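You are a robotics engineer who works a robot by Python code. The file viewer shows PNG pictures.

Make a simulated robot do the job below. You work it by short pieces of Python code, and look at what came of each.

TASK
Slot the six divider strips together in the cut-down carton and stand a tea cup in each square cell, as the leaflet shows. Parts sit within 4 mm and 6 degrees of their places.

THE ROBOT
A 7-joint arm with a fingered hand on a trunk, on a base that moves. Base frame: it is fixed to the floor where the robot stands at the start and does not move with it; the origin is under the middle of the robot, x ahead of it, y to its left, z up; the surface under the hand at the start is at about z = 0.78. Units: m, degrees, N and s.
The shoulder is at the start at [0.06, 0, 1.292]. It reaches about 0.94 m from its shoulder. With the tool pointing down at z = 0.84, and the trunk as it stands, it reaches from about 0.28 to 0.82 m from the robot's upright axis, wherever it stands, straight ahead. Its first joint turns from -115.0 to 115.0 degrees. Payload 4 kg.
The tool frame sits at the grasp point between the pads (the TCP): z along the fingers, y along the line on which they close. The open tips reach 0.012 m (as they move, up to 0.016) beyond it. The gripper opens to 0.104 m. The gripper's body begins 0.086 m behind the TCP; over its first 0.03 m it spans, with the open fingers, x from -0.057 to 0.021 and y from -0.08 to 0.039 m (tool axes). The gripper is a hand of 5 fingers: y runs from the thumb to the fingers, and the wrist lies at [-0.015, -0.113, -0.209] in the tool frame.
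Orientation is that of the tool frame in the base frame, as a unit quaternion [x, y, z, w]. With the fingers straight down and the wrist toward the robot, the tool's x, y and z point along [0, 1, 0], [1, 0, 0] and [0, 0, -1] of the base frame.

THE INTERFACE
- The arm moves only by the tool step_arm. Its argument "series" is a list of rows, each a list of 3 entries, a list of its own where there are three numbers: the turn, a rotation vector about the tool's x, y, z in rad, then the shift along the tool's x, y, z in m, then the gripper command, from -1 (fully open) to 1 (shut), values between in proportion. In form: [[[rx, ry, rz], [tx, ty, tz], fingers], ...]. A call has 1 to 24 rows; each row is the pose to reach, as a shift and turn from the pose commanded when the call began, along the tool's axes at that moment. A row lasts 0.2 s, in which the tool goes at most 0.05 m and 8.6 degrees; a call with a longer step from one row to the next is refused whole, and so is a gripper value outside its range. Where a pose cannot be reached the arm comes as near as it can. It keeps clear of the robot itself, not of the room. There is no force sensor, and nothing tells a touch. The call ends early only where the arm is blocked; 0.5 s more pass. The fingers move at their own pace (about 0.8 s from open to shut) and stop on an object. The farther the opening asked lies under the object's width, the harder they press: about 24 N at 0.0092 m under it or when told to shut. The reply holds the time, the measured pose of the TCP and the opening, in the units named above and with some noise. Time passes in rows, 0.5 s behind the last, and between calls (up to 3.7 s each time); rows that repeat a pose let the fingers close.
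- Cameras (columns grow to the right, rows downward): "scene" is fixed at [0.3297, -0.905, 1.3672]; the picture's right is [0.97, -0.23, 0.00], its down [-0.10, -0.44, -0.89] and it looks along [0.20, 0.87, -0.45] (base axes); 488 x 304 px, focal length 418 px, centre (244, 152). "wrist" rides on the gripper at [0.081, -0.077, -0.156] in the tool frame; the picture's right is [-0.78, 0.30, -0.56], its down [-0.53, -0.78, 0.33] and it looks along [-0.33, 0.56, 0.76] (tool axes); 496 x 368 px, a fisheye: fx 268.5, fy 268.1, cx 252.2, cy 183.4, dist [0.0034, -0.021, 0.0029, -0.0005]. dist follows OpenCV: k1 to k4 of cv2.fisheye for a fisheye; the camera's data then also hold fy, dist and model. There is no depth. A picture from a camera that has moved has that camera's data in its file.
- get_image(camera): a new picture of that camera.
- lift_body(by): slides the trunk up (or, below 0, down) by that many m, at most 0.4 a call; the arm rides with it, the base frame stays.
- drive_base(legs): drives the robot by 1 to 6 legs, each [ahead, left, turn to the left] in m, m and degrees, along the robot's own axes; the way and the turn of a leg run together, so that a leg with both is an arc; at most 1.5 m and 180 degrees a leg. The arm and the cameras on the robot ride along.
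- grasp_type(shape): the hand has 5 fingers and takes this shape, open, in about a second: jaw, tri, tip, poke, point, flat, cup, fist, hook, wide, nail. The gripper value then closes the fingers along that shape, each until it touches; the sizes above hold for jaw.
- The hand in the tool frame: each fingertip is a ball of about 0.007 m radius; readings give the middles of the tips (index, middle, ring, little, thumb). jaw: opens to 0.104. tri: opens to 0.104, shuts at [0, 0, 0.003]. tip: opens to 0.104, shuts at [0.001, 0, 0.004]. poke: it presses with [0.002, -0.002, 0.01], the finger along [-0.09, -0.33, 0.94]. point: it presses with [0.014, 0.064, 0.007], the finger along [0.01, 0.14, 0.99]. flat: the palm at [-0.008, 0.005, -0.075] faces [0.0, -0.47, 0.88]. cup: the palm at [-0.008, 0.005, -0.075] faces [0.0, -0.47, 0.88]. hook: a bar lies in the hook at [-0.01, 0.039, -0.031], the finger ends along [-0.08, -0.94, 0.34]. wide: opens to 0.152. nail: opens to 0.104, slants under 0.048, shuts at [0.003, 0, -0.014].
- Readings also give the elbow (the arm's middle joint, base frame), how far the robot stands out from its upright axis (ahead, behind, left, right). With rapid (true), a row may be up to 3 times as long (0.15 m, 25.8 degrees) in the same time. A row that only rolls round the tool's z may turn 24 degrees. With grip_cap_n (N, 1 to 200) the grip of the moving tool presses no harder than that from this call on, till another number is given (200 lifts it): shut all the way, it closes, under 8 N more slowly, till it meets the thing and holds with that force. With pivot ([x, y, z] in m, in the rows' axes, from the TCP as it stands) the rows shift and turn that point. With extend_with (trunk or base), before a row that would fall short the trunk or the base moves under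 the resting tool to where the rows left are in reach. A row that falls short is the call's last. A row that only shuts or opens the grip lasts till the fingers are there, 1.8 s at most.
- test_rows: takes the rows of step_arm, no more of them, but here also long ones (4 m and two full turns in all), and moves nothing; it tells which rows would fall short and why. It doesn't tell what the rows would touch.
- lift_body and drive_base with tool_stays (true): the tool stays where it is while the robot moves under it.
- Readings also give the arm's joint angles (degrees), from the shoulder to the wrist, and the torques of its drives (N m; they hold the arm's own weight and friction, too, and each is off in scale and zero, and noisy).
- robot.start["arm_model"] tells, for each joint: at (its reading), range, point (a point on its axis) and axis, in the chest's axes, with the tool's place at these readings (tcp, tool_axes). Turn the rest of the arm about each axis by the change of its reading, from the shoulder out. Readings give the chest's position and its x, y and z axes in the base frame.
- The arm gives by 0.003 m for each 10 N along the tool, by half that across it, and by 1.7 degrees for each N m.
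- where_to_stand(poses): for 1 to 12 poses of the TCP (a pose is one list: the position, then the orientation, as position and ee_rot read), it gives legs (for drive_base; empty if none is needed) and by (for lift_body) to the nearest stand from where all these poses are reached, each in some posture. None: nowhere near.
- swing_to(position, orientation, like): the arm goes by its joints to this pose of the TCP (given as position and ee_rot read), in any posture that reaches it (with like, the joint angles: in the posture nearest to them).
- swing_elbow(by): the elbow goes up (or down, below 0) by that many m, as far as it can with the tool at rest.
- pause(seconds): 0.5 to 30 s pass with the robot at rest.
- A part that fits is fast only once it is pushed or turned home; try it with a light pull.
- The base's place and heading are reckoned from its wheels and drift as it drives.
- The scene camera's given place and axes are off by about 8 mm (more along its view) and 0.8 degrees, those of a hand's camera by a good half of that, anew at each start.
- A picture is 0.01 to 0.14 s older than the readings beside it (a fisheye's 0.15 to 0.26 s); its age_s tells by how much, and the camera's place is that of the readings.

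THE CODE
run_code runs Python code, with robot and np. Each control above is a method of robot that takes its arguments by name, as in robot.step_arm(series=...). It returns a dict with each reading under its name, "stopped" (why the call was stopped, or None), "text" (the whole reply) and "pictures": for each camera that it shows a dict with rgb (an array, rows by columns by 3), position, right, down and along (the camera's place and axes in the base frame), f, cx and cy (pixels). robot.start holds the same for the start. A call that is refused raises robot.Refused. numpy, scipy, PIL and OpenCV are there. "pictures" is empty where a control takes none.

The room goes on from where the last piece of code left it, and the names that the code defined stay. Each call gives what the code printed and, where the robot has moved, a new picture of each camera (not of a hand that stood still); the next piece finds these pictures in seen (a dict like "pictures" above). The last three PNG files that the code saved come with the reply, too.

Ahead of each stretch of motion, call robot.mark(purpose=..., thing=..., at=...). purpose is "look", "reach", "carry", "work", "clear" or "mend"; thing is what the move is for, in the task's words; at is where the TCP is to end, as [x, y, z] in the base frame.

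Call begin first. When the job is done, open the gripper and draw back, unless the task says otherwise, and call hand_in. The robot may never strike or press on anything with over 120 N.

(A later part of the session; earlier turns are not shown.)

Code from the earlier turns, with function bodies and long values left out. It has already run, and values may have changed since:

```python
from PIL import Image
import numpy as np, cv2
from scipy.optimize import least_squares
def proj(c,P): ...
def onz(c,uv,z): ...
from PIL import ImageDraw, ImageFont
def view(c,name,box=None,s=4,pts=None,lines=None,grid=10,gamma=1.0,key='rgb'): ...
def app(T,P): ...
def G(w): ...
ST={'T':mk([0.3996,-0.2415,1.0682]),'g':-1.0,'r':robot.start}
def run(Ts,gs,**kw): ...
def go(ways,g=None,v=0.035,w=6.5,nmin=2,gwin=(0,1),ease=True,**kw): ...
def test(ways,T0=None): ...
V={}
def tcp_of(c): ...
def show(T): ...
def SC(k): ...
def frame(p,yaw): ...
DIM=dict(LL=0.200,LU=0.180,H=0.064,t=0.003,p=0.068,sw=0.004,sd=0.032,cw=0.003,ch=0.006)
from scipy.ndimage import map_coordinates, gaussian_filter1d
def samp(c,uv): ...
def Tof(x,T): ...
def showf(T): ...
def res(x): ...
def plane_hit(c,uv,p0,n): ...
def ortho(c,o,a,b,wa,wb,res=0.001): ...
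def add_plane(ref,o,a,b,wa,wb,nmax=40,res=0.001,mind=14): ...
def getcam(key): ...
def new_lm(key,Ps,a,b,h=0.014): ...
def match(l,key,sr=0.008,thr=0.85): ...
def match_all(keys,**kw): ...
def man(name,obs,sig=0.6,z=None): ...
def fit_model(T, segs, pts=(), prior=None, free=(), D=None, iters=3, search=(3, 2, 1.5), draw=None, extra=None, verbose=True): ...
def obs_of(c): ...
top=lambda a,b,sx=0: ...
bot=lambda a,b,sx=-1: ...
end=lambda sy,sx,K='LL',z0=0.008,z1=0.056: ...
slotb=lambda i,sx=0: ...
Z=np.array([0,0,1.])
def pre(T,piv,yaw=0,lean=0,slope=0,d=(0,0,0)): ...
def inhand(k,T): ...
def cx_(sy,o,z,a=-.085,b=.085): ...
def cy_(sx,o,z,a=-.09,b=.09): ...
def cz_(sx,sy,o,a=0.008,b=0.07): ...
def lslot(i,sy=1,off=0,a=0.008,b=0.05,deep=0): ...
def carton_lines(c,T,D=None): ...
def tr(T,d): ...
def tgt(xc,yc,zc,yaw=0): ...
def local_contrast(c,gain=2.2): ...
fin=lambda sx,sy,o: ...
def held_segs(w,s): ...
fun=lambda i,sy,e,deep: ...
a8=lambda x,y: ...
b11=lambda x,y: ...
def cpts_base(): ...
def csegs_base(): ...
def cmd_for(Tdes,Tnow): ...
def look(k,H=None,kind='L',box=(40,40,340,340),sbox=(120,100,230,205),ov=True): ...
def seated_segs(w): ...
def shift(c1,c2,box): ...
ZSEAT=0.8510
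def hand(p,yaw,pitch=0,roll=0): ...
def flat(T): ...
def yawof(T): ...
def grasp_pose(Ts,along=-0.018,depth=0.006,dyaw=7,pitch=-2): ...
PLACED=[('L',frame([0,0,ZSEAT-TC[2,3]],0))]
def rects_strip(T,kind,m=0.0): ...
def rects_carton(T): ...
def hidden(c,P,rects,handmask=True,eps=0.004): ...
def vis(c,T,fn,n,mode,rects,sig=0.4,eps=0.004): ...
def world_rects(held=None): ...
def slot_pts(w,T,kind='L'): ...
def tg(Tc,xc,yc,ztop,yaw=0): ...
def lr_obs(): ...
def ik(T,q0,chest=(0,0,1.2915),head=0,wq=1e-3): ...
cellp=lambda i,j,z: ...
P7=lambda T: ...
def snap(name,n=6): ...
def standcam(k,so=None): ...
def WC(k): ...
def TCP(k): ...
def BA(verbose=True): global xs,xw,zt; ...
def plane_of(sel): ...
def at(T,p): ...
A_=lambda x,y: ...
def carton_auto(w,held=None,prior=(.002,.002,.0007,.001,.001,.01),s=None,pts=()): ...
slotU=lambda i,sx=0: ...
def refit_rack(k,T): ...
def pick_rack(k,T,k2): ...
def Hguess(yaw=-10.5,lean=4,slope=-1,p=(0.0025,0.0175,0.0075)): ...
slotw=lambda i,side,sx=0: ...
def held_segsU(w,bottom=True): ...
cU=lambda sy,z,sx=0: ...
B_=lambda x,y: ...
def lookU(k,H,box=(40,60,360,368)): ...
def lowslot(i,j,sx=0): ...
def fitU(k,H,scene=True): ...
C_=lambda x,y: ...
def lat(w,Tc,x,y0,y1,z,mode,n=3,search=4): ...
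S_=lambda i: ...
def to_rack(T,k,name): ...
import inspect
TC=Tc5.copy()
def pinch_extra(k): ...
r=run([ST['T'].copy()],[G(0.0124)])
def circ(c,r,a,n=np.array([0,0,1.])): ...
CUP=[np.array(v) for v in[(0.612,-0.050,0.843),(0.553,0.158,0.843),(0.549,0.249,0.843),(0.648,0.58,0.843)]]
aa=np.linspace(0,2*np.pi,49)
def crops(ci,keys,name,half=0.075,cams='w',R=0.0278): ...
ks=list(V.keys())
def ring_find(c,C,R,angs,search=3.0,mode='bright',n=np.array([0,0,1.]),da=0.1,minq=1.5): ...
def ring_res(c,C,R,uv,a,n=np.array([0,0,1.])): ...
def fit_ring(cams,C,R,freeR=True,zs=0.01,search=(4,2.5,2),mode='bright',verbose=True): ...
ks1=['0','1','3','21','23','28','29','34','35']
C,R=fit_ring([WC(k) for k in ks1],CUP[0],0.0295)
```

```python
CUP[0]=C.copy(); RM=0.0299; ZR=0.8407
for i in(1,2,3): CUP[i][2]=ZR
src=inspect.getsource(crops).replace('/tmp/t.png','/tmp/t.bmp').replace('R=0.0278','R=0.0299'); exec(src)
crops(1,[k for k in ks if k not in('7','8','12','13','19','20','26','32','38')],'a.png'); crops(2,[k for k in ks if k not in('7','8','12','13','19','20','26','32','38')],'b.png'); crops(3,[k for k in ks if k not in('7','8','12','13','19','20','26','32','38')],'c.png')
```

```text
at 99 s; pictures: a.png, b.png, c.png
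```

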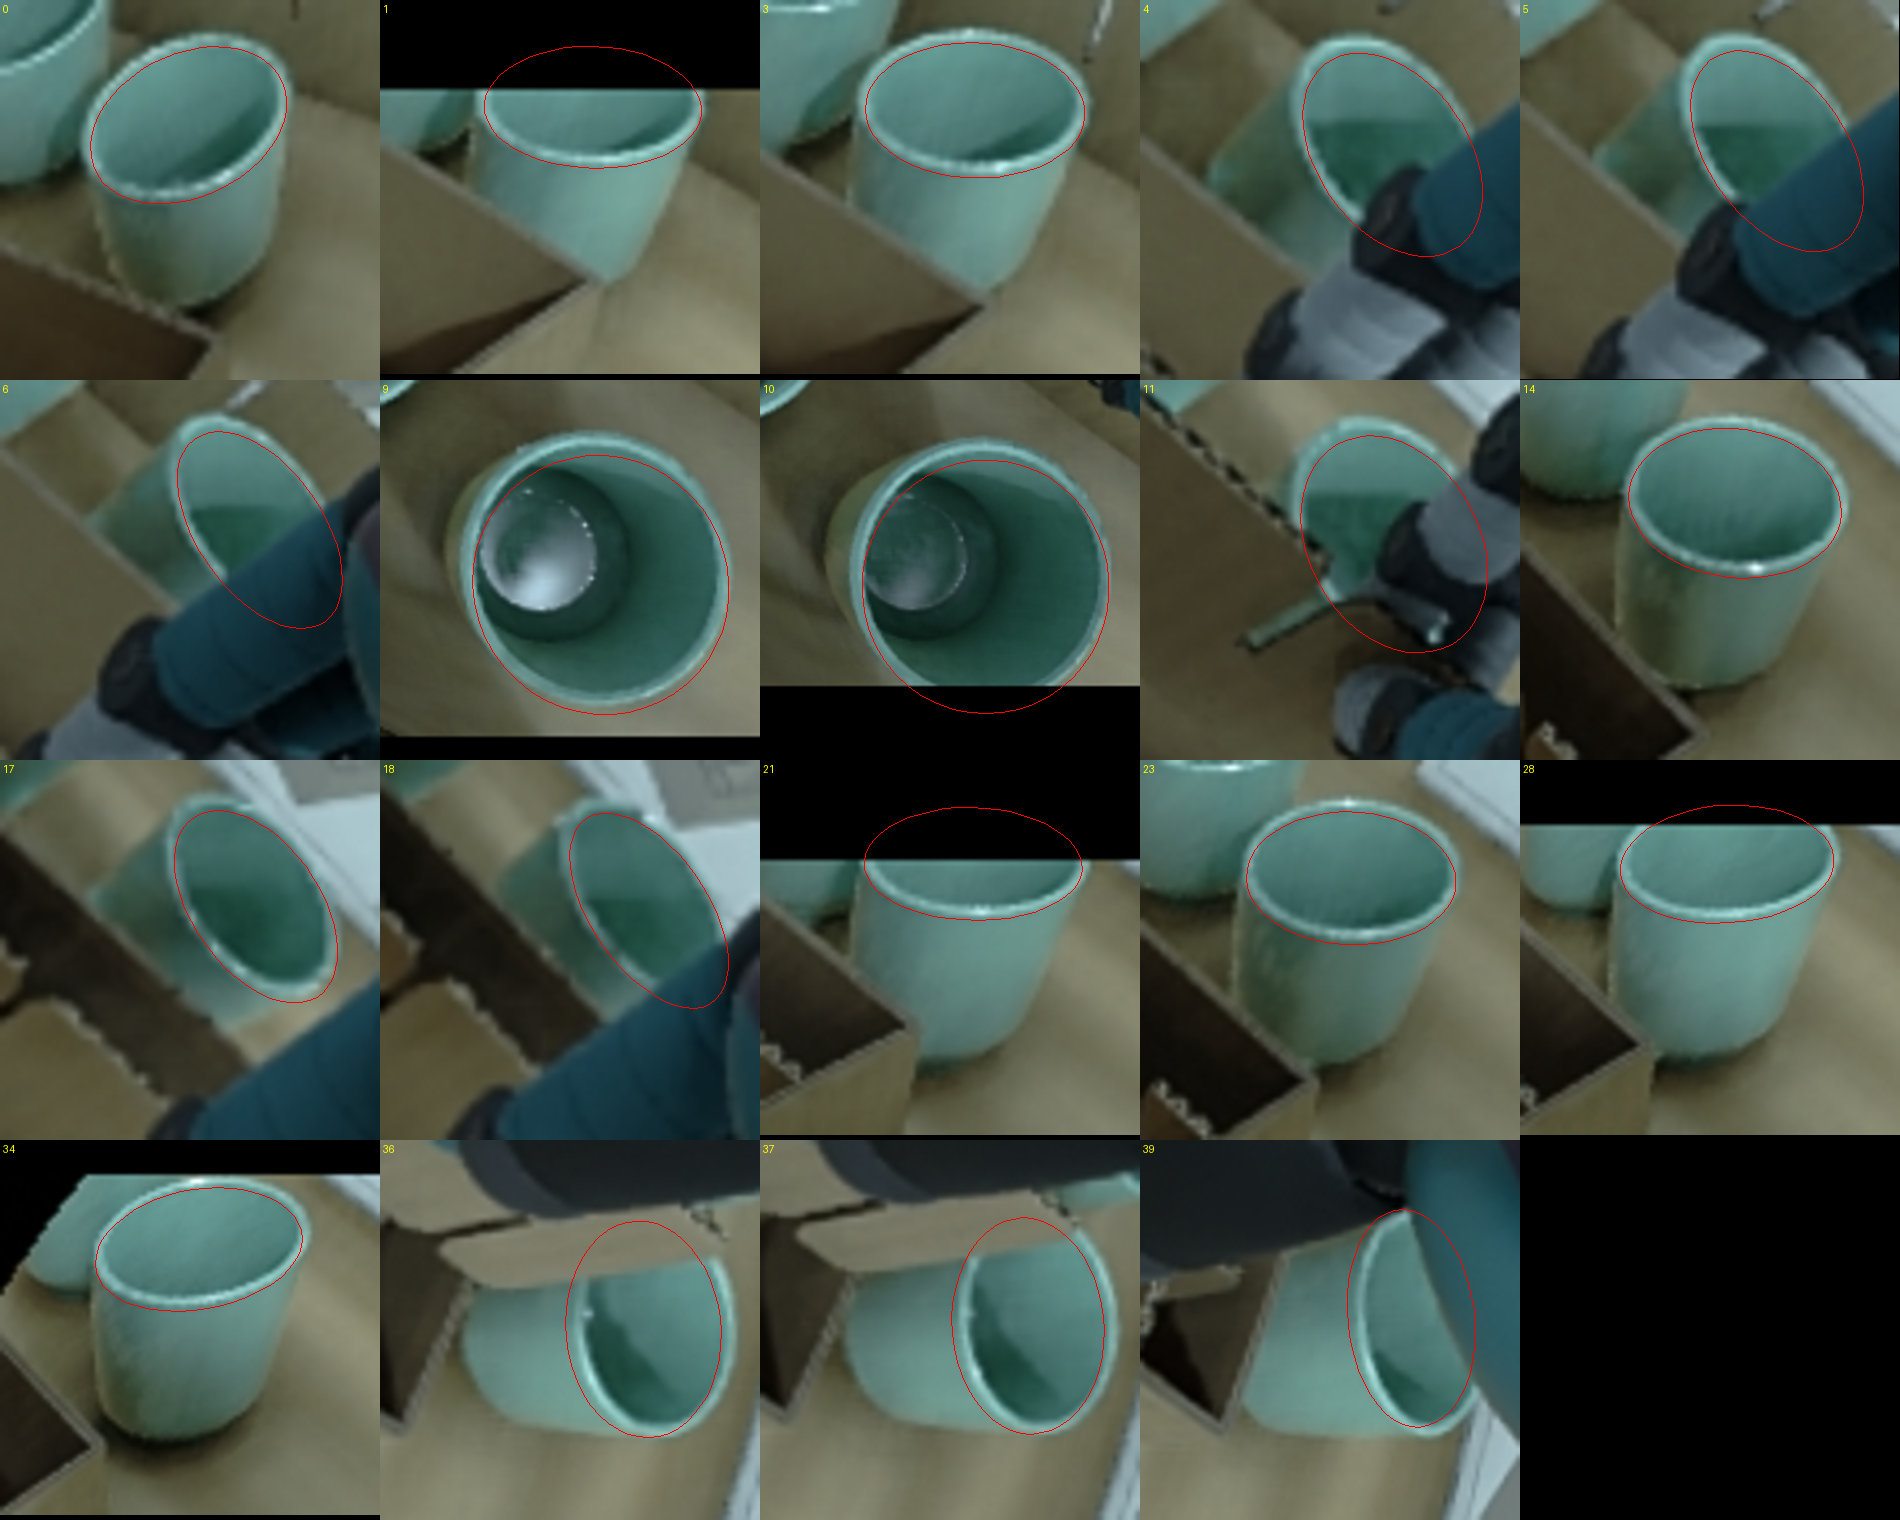

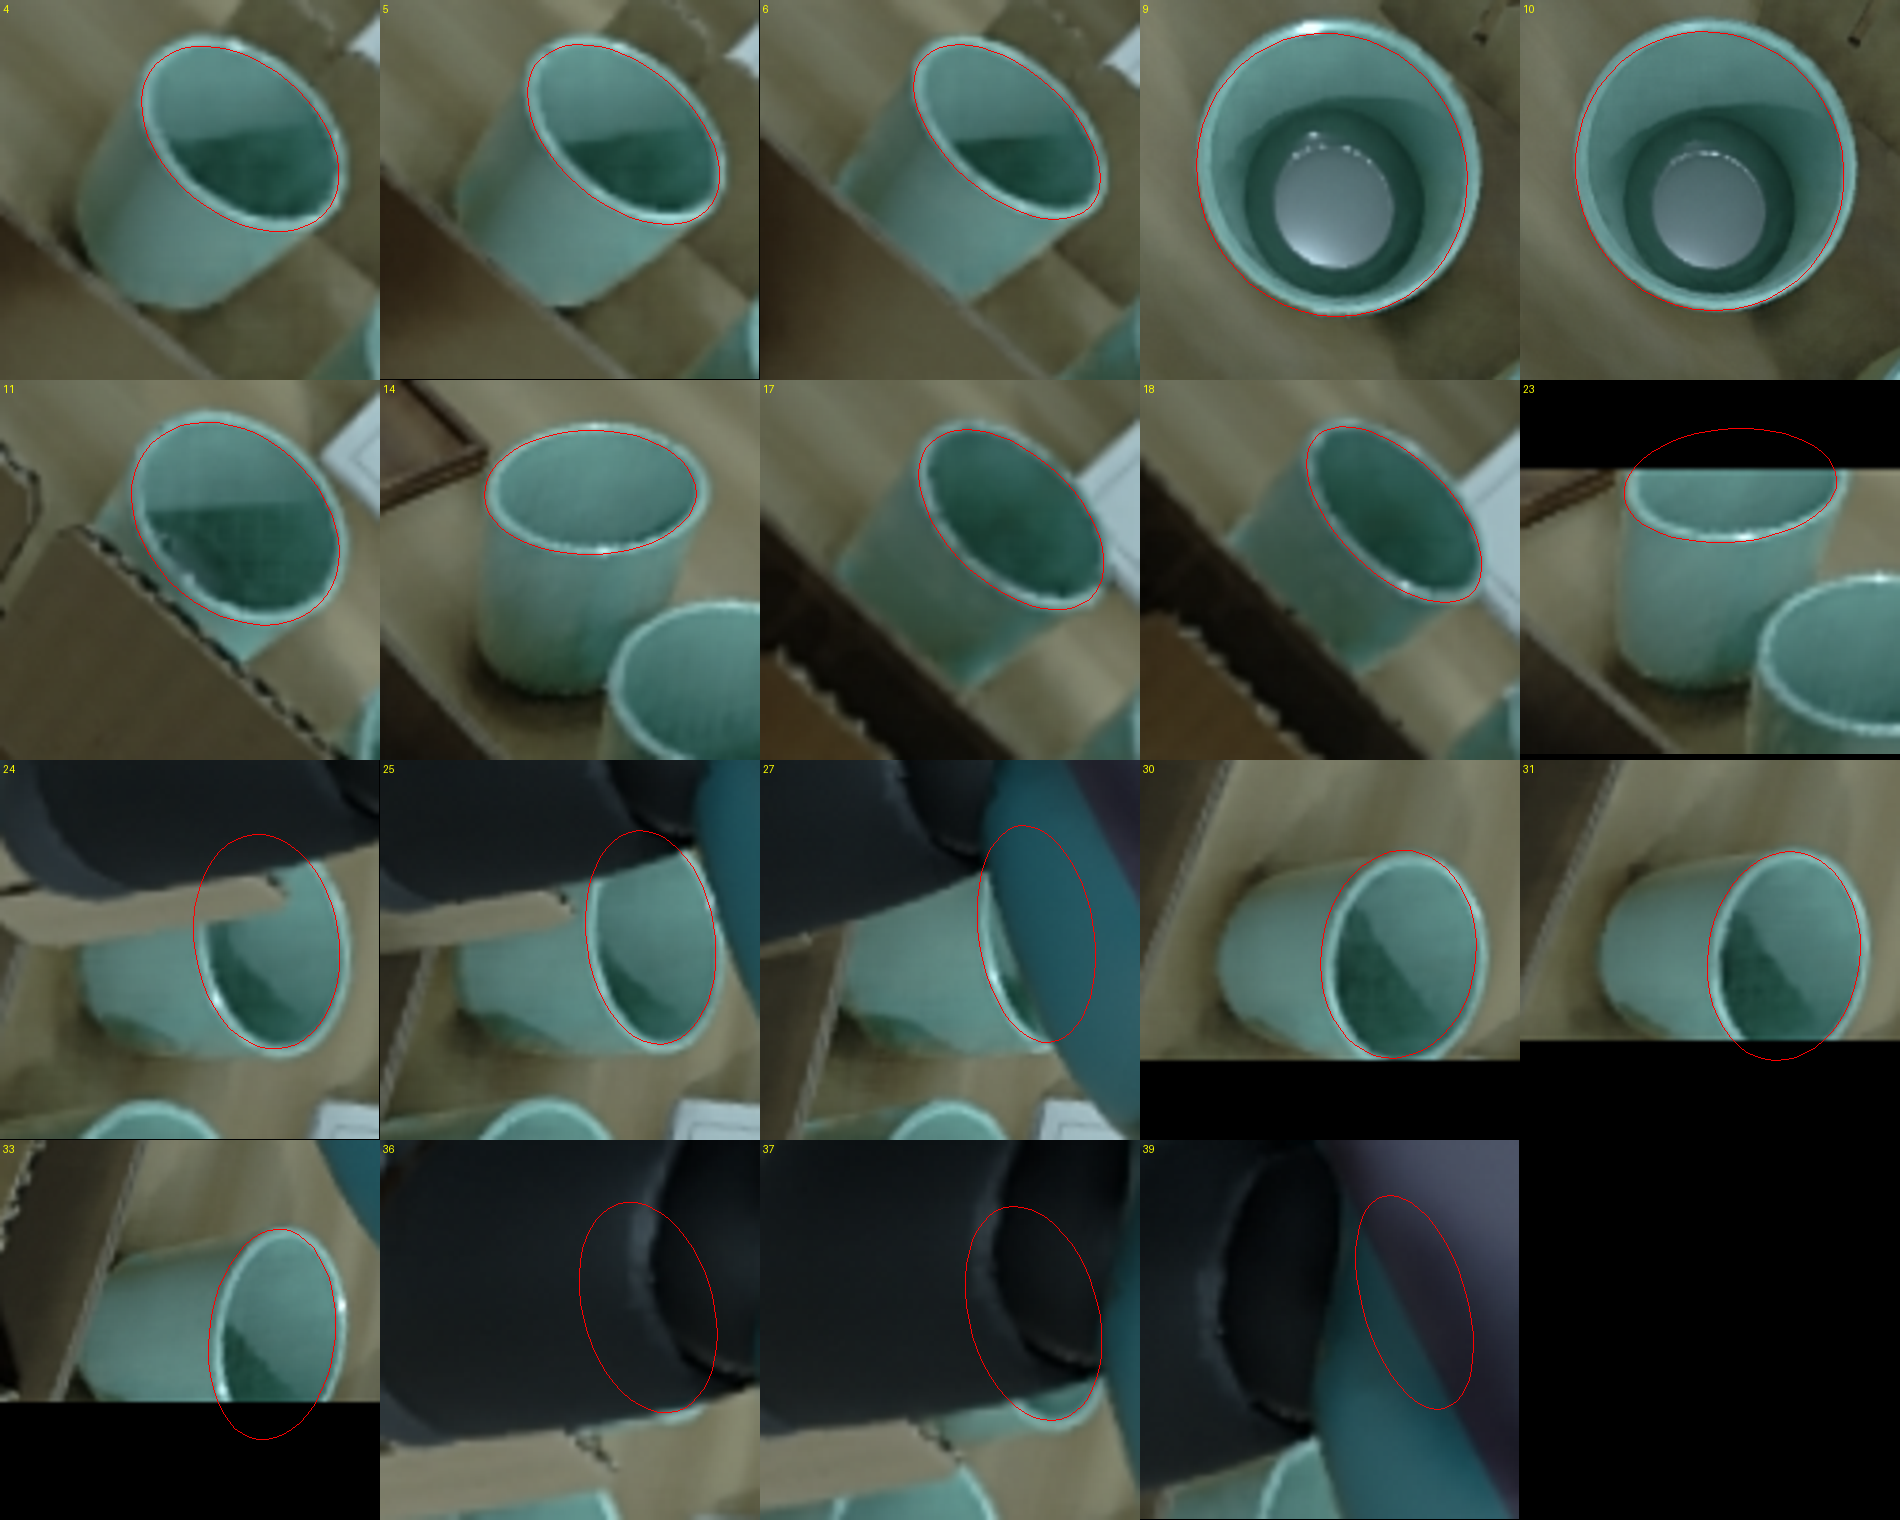

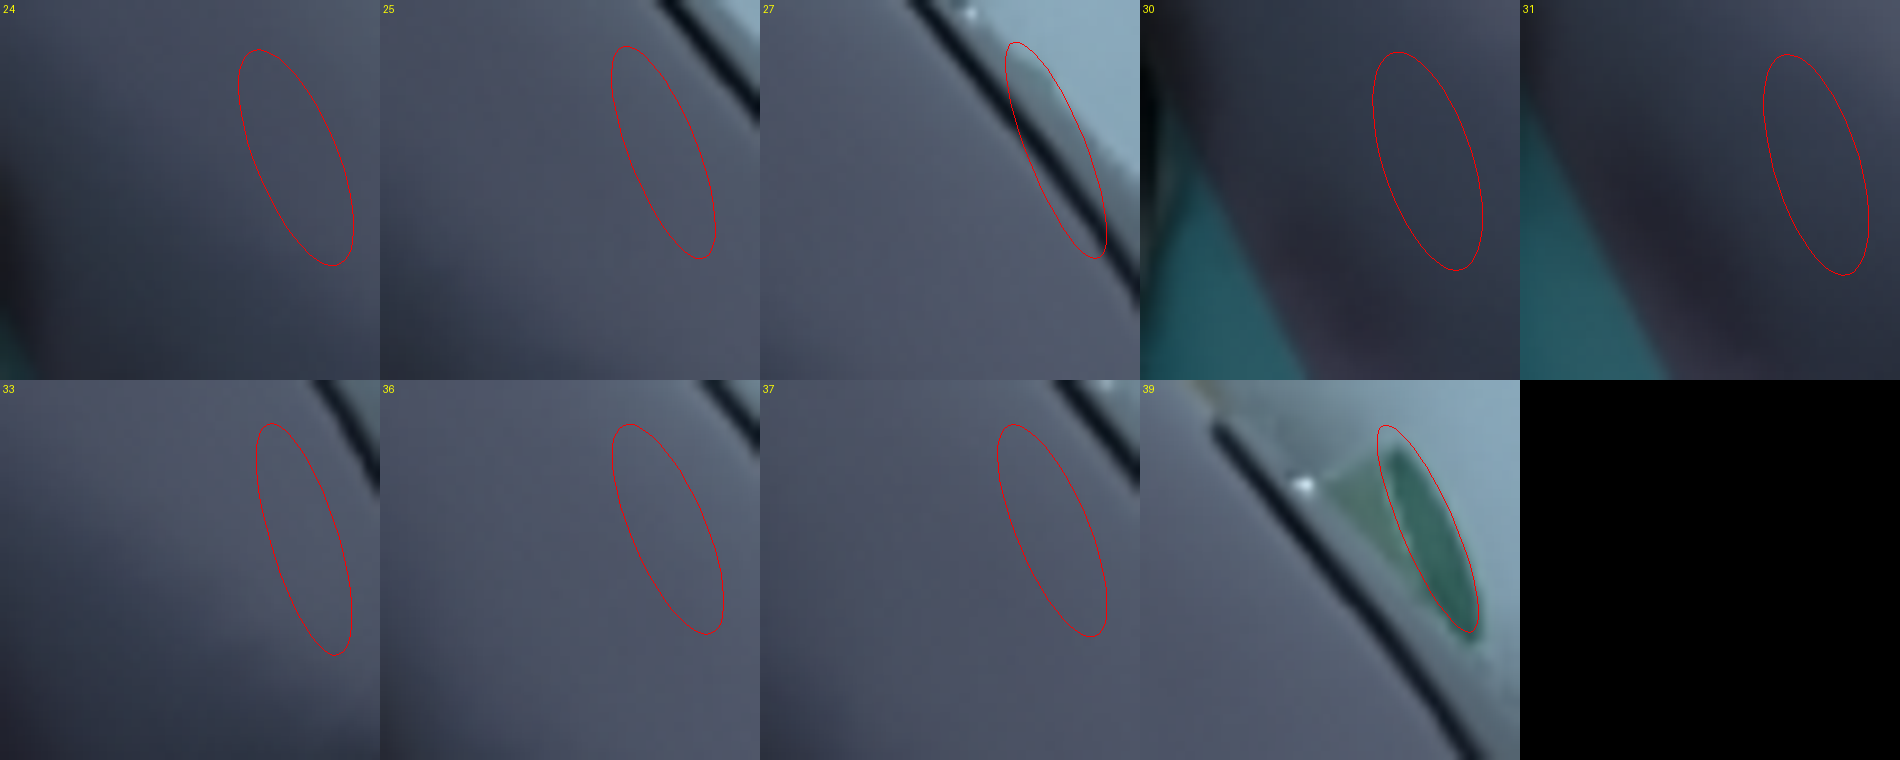

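```python
CUP[1],_=fit_ring([WC(k) for k in['0','3','9','10','14','17','23','34','37']],CUP[1]+[0.002,0.003,0],RM)
CUP[2],_=fit_ring([WC(k) for k in['4','5','9','10','11','14','17','30','31']],CUP[2]+[0.002,0,0],RM)
CUP[3],_=fit_ring([SC(k) for k in['30','31','32','33','28']],CUP[3],RM,freeR=False,zs=0.0003,search=(2,1.5,1.5))
print('scene cup1'); fit_ring([SC(k) for k in['30','31','32','33']],CUP[0],RM,freeR=False,zs=0.0003,search=(2,1.5,1.5))
print('scene cup2'); fit_ring([SC(k) for k in['30','31','32','33']],CUP[1],RM,freeR=False,zs=0.0003,search=(2,1.5,1.5))
def cup_lines(c,C,prof,n=np.array([0,0,1.]),col=(255,0,0)):
    return [(proj(c,circ(C-n*d,r,aa,n)),col) for d,r in prof]
PROF=[(0,0.0313),(0.025,0.0305),(0.046,0.0290),(0.058,0.021)]
c=WC('34'); view(local_contrast(c,1.5),'a.png',(145,88,235,178),12,lines=cup_lines(c,CUP[0],PROF))
c=SC('33'); view(c,'b.png',(250,165,295,210),22,lines=cup_lines(c,CUP[0],PROF))
view(c,'c.png',(215,85,250,120),22,lines=cup_lines(c,CUP[3],PROF))
```

```text
[0.5546 0.1607 0.8413 0.0297] sd [0.07 0.05 0.08 0.04] n 202 rms px [0.15, 0.17, 0.47, 0.69, 0.14, 0.51, 0.14, 0.14, 0.29]
[0.551  0.2491 0.8414 0.03  ] sd [0.08 0.06 0.11 0.04] n 204 rms px [0.24, 0.25, 0.34, 0.81, 0.38, 0.18, 0.44, 0.78, 0.24]
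[0.6514 0.5805 0.8408 0.0338] sd [0.34 1.06 0.34 0.22] n 120 rms px [0.23, 0.27, 0.31, 0.28, 0.29]
scene cup1
[ 0.6139 -0.0505  0.8409  0.0299] sd [0.22 0.52 0.3  0.05] n 96 rms px [0.11, 0.11, 0.1, 0.1]
scene cup2
[0.5545 0.1601 0.8413 0.0299] sd [0.23 0.66 0.3  0.05] n 96 rms px [0.17, 0.17, 0.17, 0.17]
at 99 s; pictures: a.png, b.png, c.png
```

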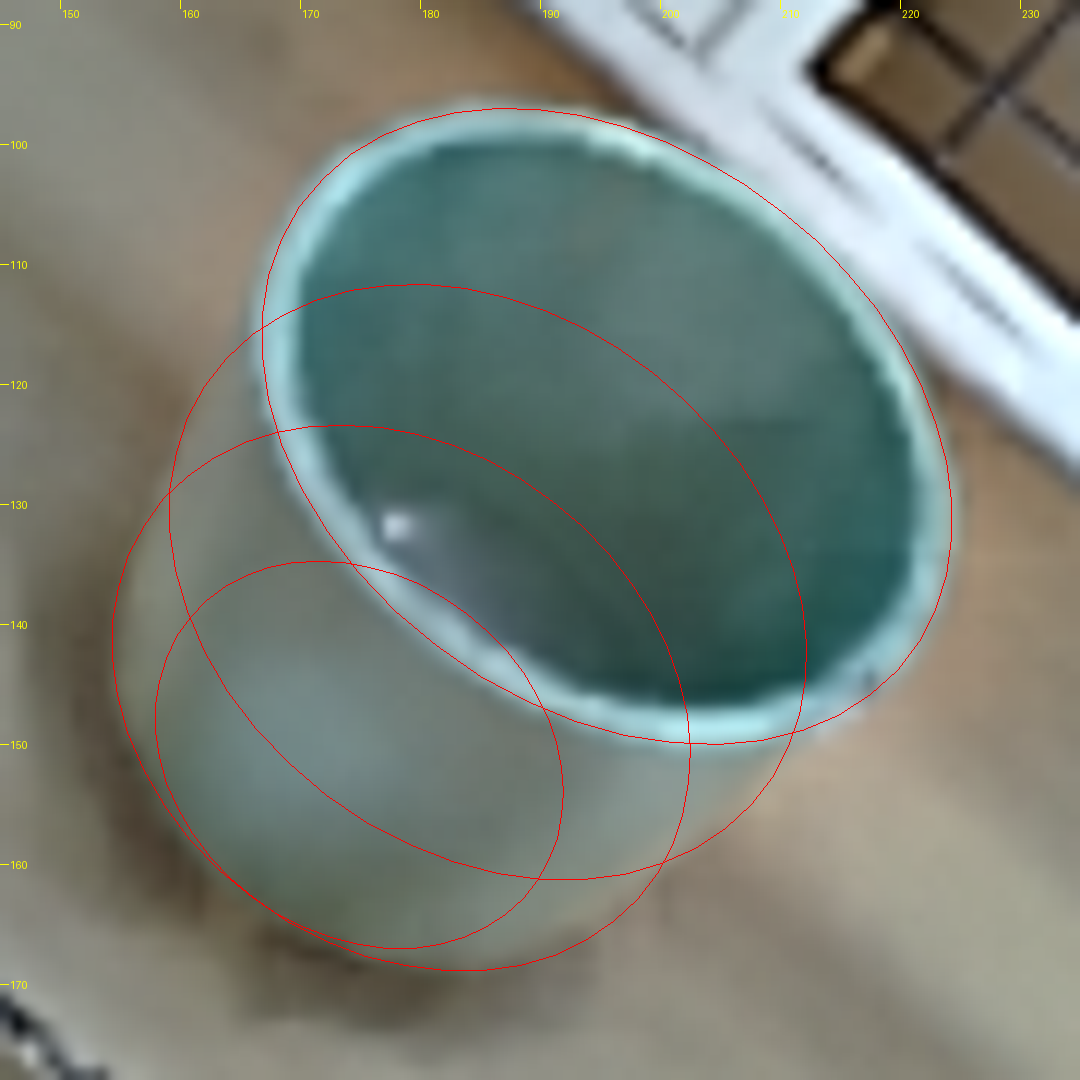

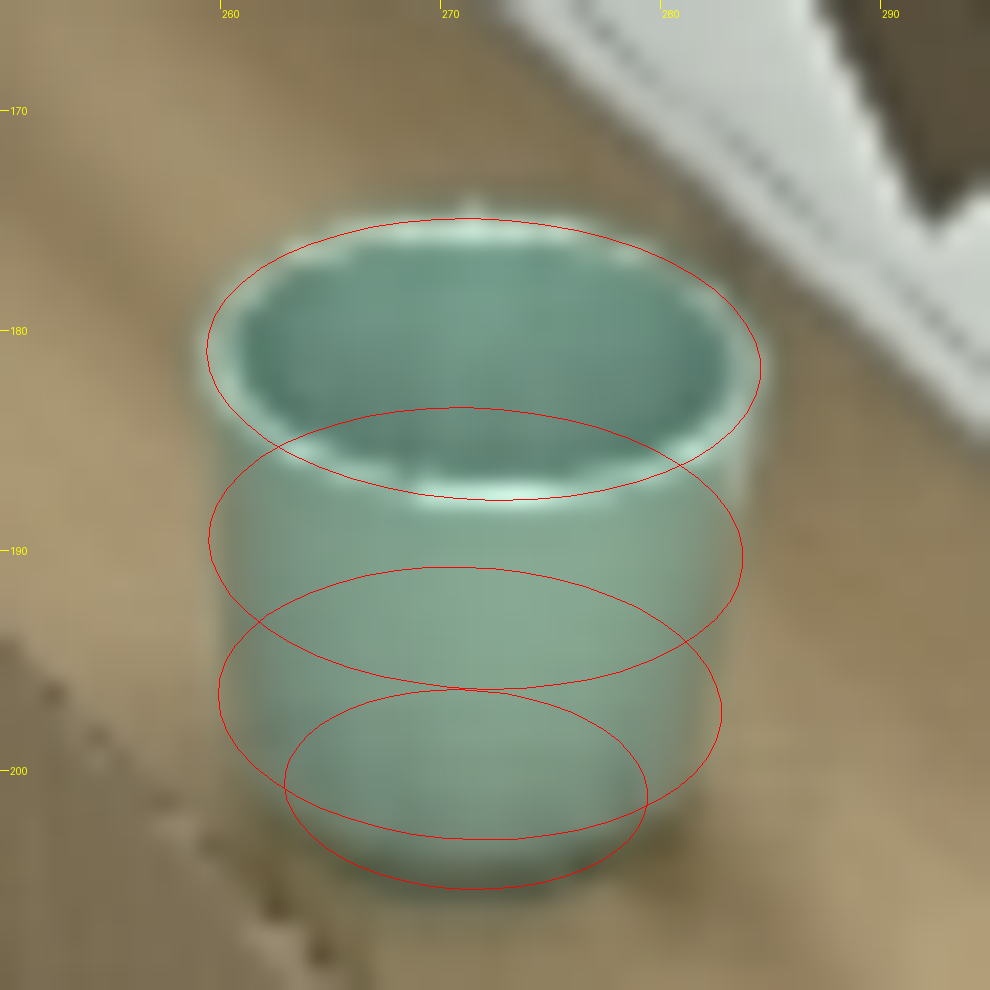

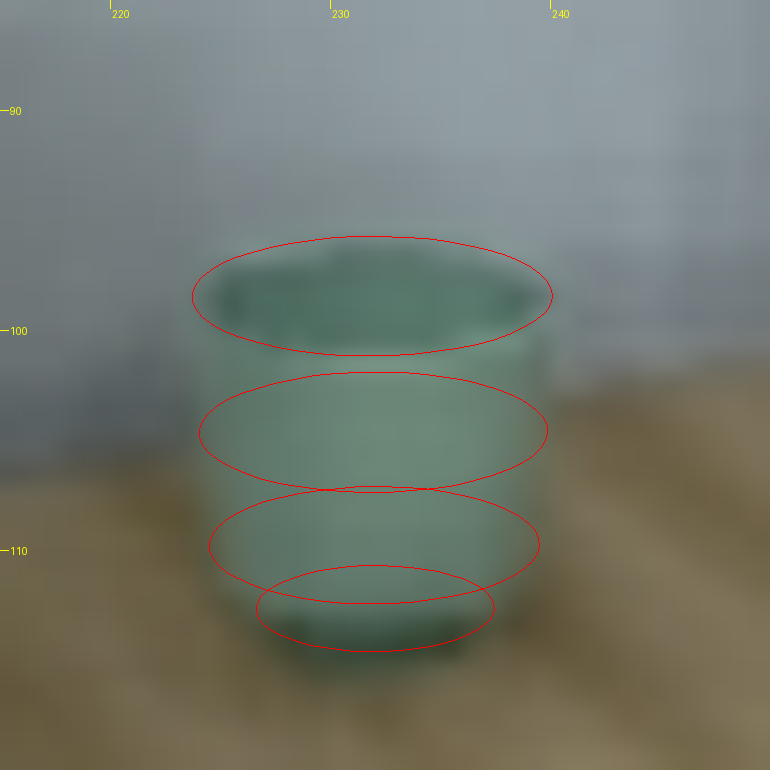

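```python
YC=57.5
cell=lambda i,j,Tc=None:app(TC if Tc is None else Tc,[i*DIM['p']/2,j*DIM['p']/2,0])[0]
for nm,P in[('cup1',CUP[0]),('cup2',CUP[1]),('cup3',CUP[2])]+[((i,j),cell(i,j)) for i in(-1,1) for j in(-1,1)]:
    print(nm,np.round(P,3)); test([tr(ST['T'],0.04*Z),hand([P[0],P[1],0.93],YC),hand([P[0],P[1],0.84],YC)])
```

```text
cup1 [ 0.614 -0.05   0.841]
every row is in reach
fingertips at the last pose, as now bent (base frame): [[0.617, -0.036, 0.835], [0.631, -0.046, 0.836], [0.646, -0.055, 0.839], [0.659, -0.062, 0.851], [0.607, -0.063, 0.836]]
cup2 [0.555 0.161 0.841]
every row is in reach
fingertips at the last pose, as now bent (base frame): [[0.558, 0.174, 0.835], [0.572, 0.164, 0.836], [0.586, 0.155, 0.839], [0.6, 0.149, 0.851], [0.548, 0.147, 0.836]]
cup3 [0.551 0.249 0.841]
every row is in reach
fingertips at the last pose, as now bent (base frame): [[0.554, 0.263, 0.835], [0.568, 0.253, 0.836], [0.582, 0.243, 0.839], [0.596, 0.237, 0.851], [0.544, 0.236, 0.836]]
(-1, -1) [0.356 0.12  0.781]
every row is in reach
fingertips at the last pose, as now bent (base frame): [[0.36, 0.133, 0.835], [0.373, 0.123, 0.836], [0.388, 0.114, 0.839], [0.402, 0.108, 0.851], [0.35, 0.107, 0.836]]
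(-1, 1) [0.341 0.189 0.781]
every row is in reach
fingertips at the last pose, as now bent (base frame): [[0.344, 0.203, 0.836], [0.358, 0.193, 0.837], [0.372, 0.184, 0.84], [0.386, 0.177, 0.852], [0.334, 0.176, 0.837]]
(1, -1) [0.426 0.135 0.781]
every row is in reach
fingertips at the last pose, as now bent (base frame): [[0.429, 0.149, 0.835], [0.443, 0.139, 0.836], [0.457, 0.13, 0.839], [0.471, 0.123, 0.851], [0.419, 0.122, 0.836]]
(1, 1) [0.411 0.205 0.781]
every row is in reach
fingertips at the last pose, as now bent (base frame): [[0.414, 0.218, 0.836], [0.428, 0.208, 0.837], [0.442, 0.199, 0.839], [0.456, 0.193, 0.851], [0.404, 0.191, 0.837]]
at 99 s; pictures: scene, wrist
```

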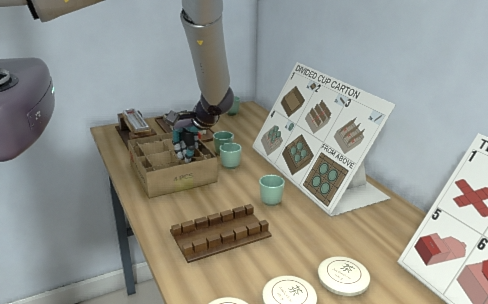

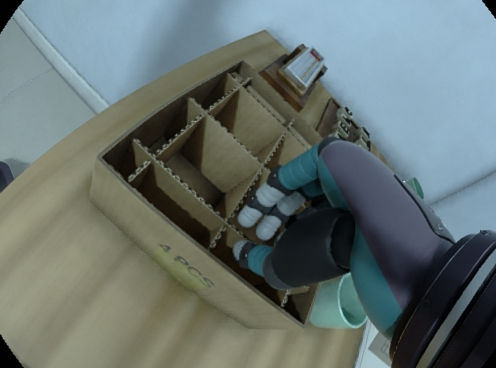

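```python
T0=ST['T'].copy(); Th=hand([CUP[0][0],CUP[0][1]+0.001,0.878],YC)
robot.mark(purpose='reach',thing='first tea cup',at=[float(CUP[0][0]),float(CUP[0][1]),0.84])
r=go([tr(T0,0.028*Z),hand(0.5*T0[:3,3]+0.5*Th[:3,3]+0.035*Z,86,-2.5),Th],g=-1,v=0.042,w=7.8,gwin=(0.3,0.9))
r=robot.grasp_type(shape='tip'); ST['r']=r; ST['g']=-1; print(r['text'])
w,s=snap('40'); match_all(['w40']); BA(); w,s=WC('40'),SC('40'); print(show(TCP('40')),'|',show(ST['T']))
ft=app(TCP('40'),r['fingertips'])
view(local_contrast(w,1.5),'a.png',(100,60,400,360),5,lines=cup_lines(w,CUP[0],PROF),pts=proj(w,ft))
view(local_contrast(s,1.5),'b.png',(210,120,320,220),12,pts=proj(s,ft))
```

```text
t 101.2 pos [0.6147, -0.0512, 0.8754] err(base mm) [ 0.4 -2.4 -2.6] rot err(tool deg) [-0.01  0.36  0.02] gap 0.0967 stopped None
   q [4.3, 75.8, 23.7, 80.1, 57.7, 10.3, -115.7] tau [-0.5, -20.39, 4.86, -3.0, 0.43, 0.24, 0.0] elbow [0.4157, -0.2857, 1.3789] chest z 1.2911
clock: 102.2
position: [0.6148, -0.0511, 0.8754]
ee_rot: [0.28, 0.96, 0.001, -0.002]
finger_gap: 0.0981
shape: tip
fingertips: [[0.0012, 0.0593, 0.0025], [-0.0084, -0.0036, -0.0458], [-0.0246, -0.0079, -0.0497], [-0.0367, -0.0088, -0.0557], [0.0007, -0.0592, 0.0015]]
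joint angles: [4.4, 75.8, 23.8, 80.2, 57.6, 10.1, -115.8]
joint torques: [-1.15, -20.77, 4.63, -2.83, 0.5, 0.34, 0.04]
elbow: [0.4157, -0.2857, 1.3789]
trunk travel left (down, up): [-0.873, 0.117]
robot x, y, heading: [0.0184, -0.2575, -0.4]
stands out: [0.658, 0.276, 0.276, 0.276]
chest position: [0.0238, -0.255, 1.2911]
chest axes: [[1.0, -0.0056, -0.0021], [0.0056, 1.0, -0.0009], [0.0021, 0.0008, 1.0]]
w40 66; 
scene [ 0.05  0.75  0.07 -1.91 -2.4  -0.45] wrist [ 0.34  0.14 -0.13 -1.    0.67  0.55] sd [0.05 0.04 0.04 0.29 0.32 0.44] table 0.7821 stands {1: array([-0.96,  2.67, -0.1 ])} n>3 14 4652
[ 0.6142 -0.049   0.8754] yaw,pitch,roll [57.46 -0.1   0.21] | [ 0.6143 -0.0488  0.878 ] yaw,pitch,roll [57.5  0.   0. ]
at 103 s; pictures: scene, wrist, a.png, b.png
```

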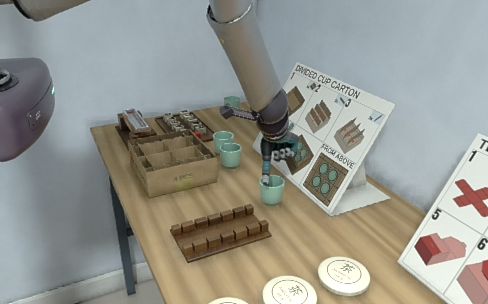

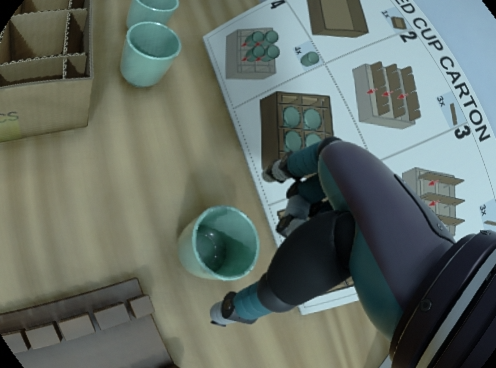

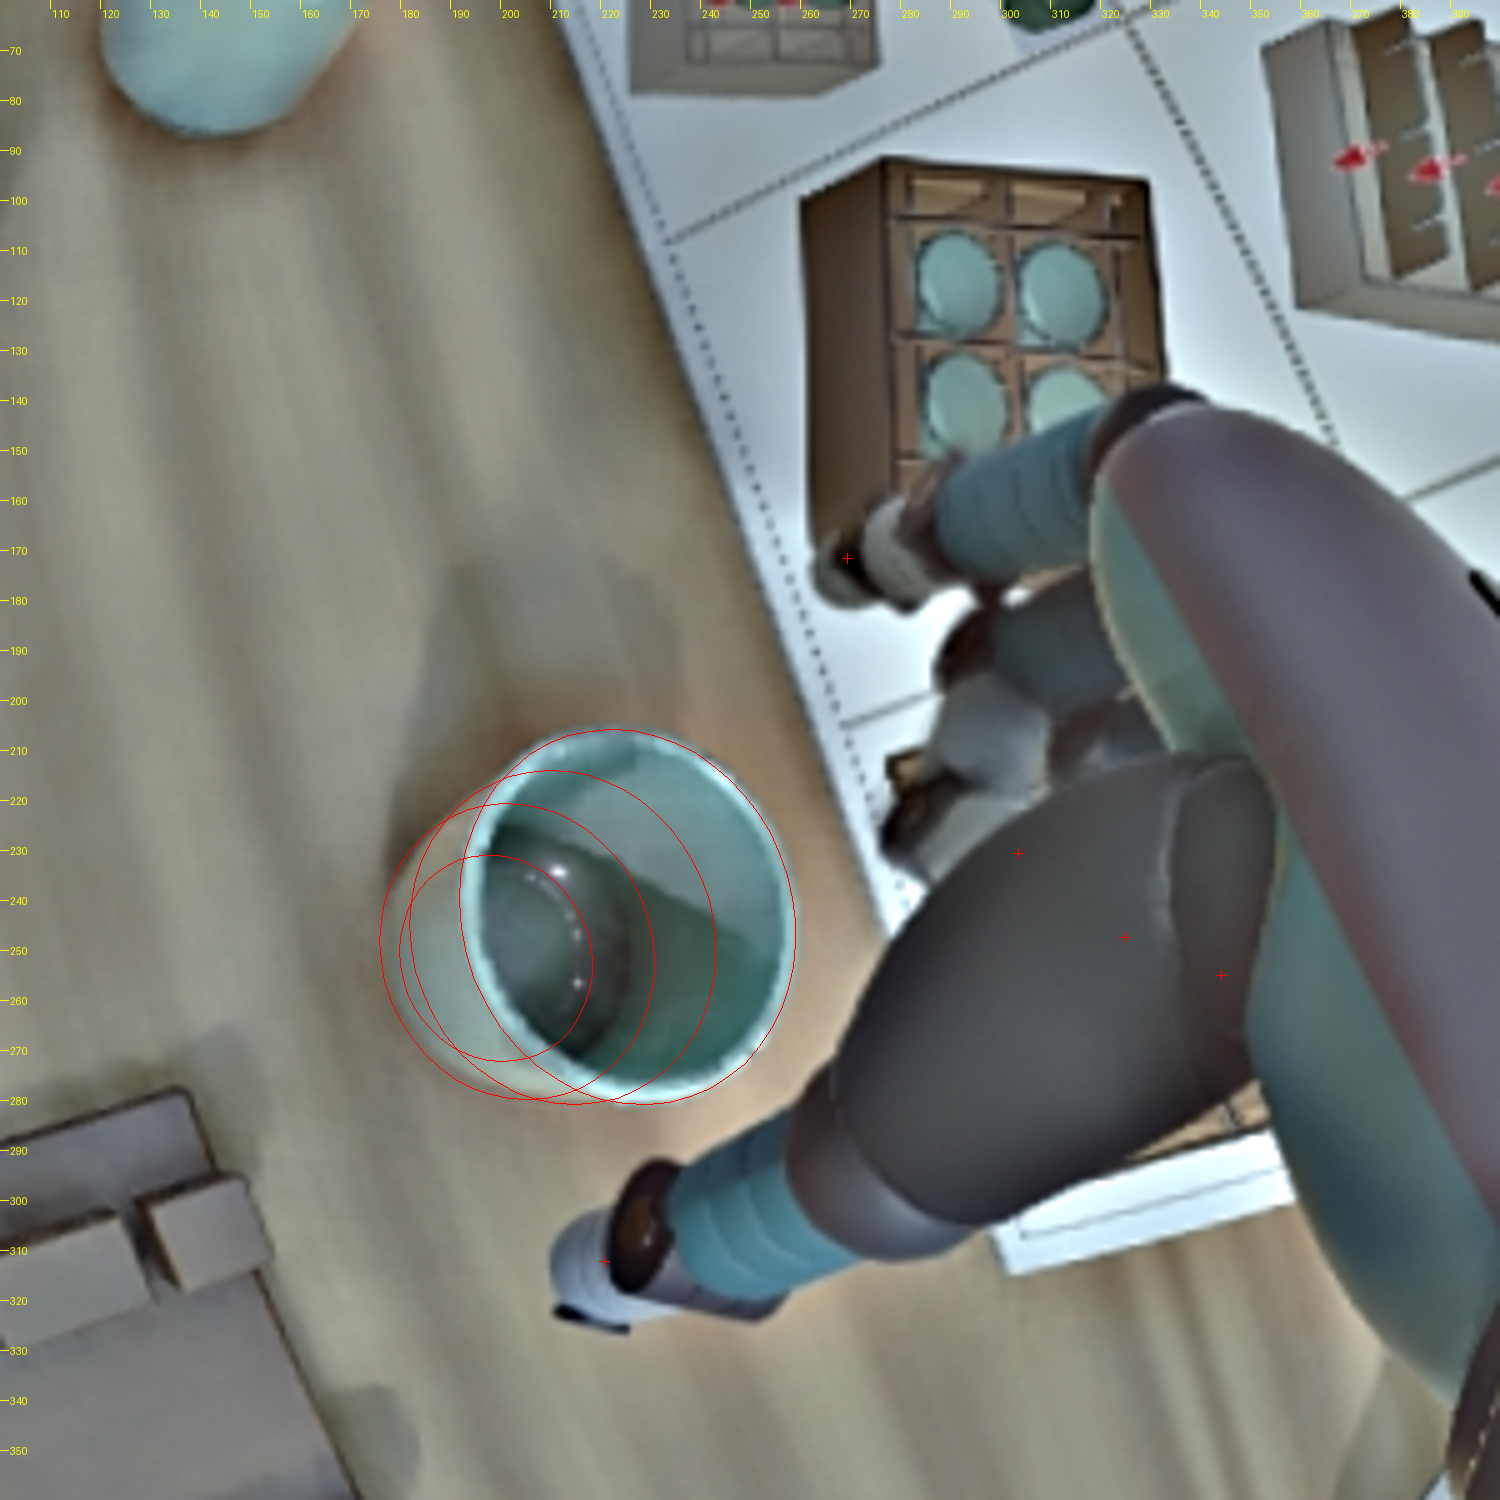

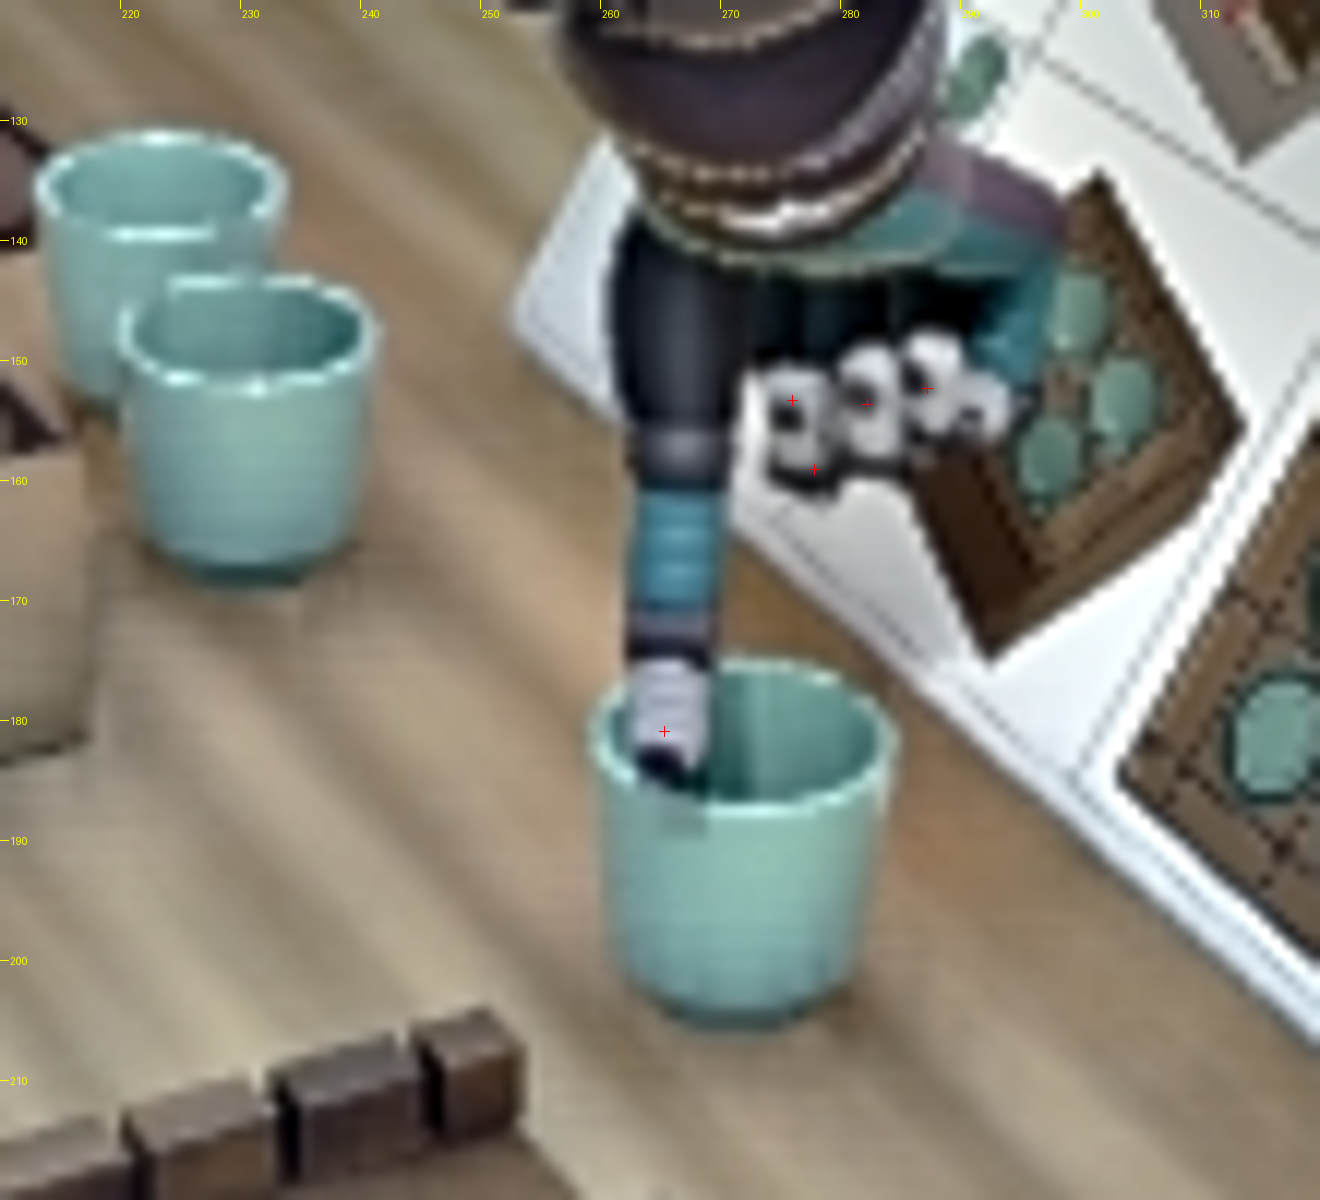

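```python
C,_=fit_ring([w],CUP[0],RM,freeR=False,zs=0.0005)
C2,_=fit_ring([WC(k) for k in ks1+['40']],CUP[0],RM)
view(local_contrast(w,1.3),'a.png',(200,5,340,165),9)
c=WC('9'); view(local_contrast(c,1.3),'b.png',(0,0,496,368),3)
```

```text
[ 0.6148 -0.0497  0.8409  0.0299] sd [0.24 0.11 0.38 0.05] n 24 rms px [0.39]
[ 0.615  -0.0496  0.8404  0.03  ] sd [0.18 0.06 0.18 0.04] n 240 rms px [0.24, 0.58, 0.23, 0.56, 0.39, 0.33, 0.38, 0.33, 0.3, 0.41]
at 103 s; pictures: a.png, b.png
```

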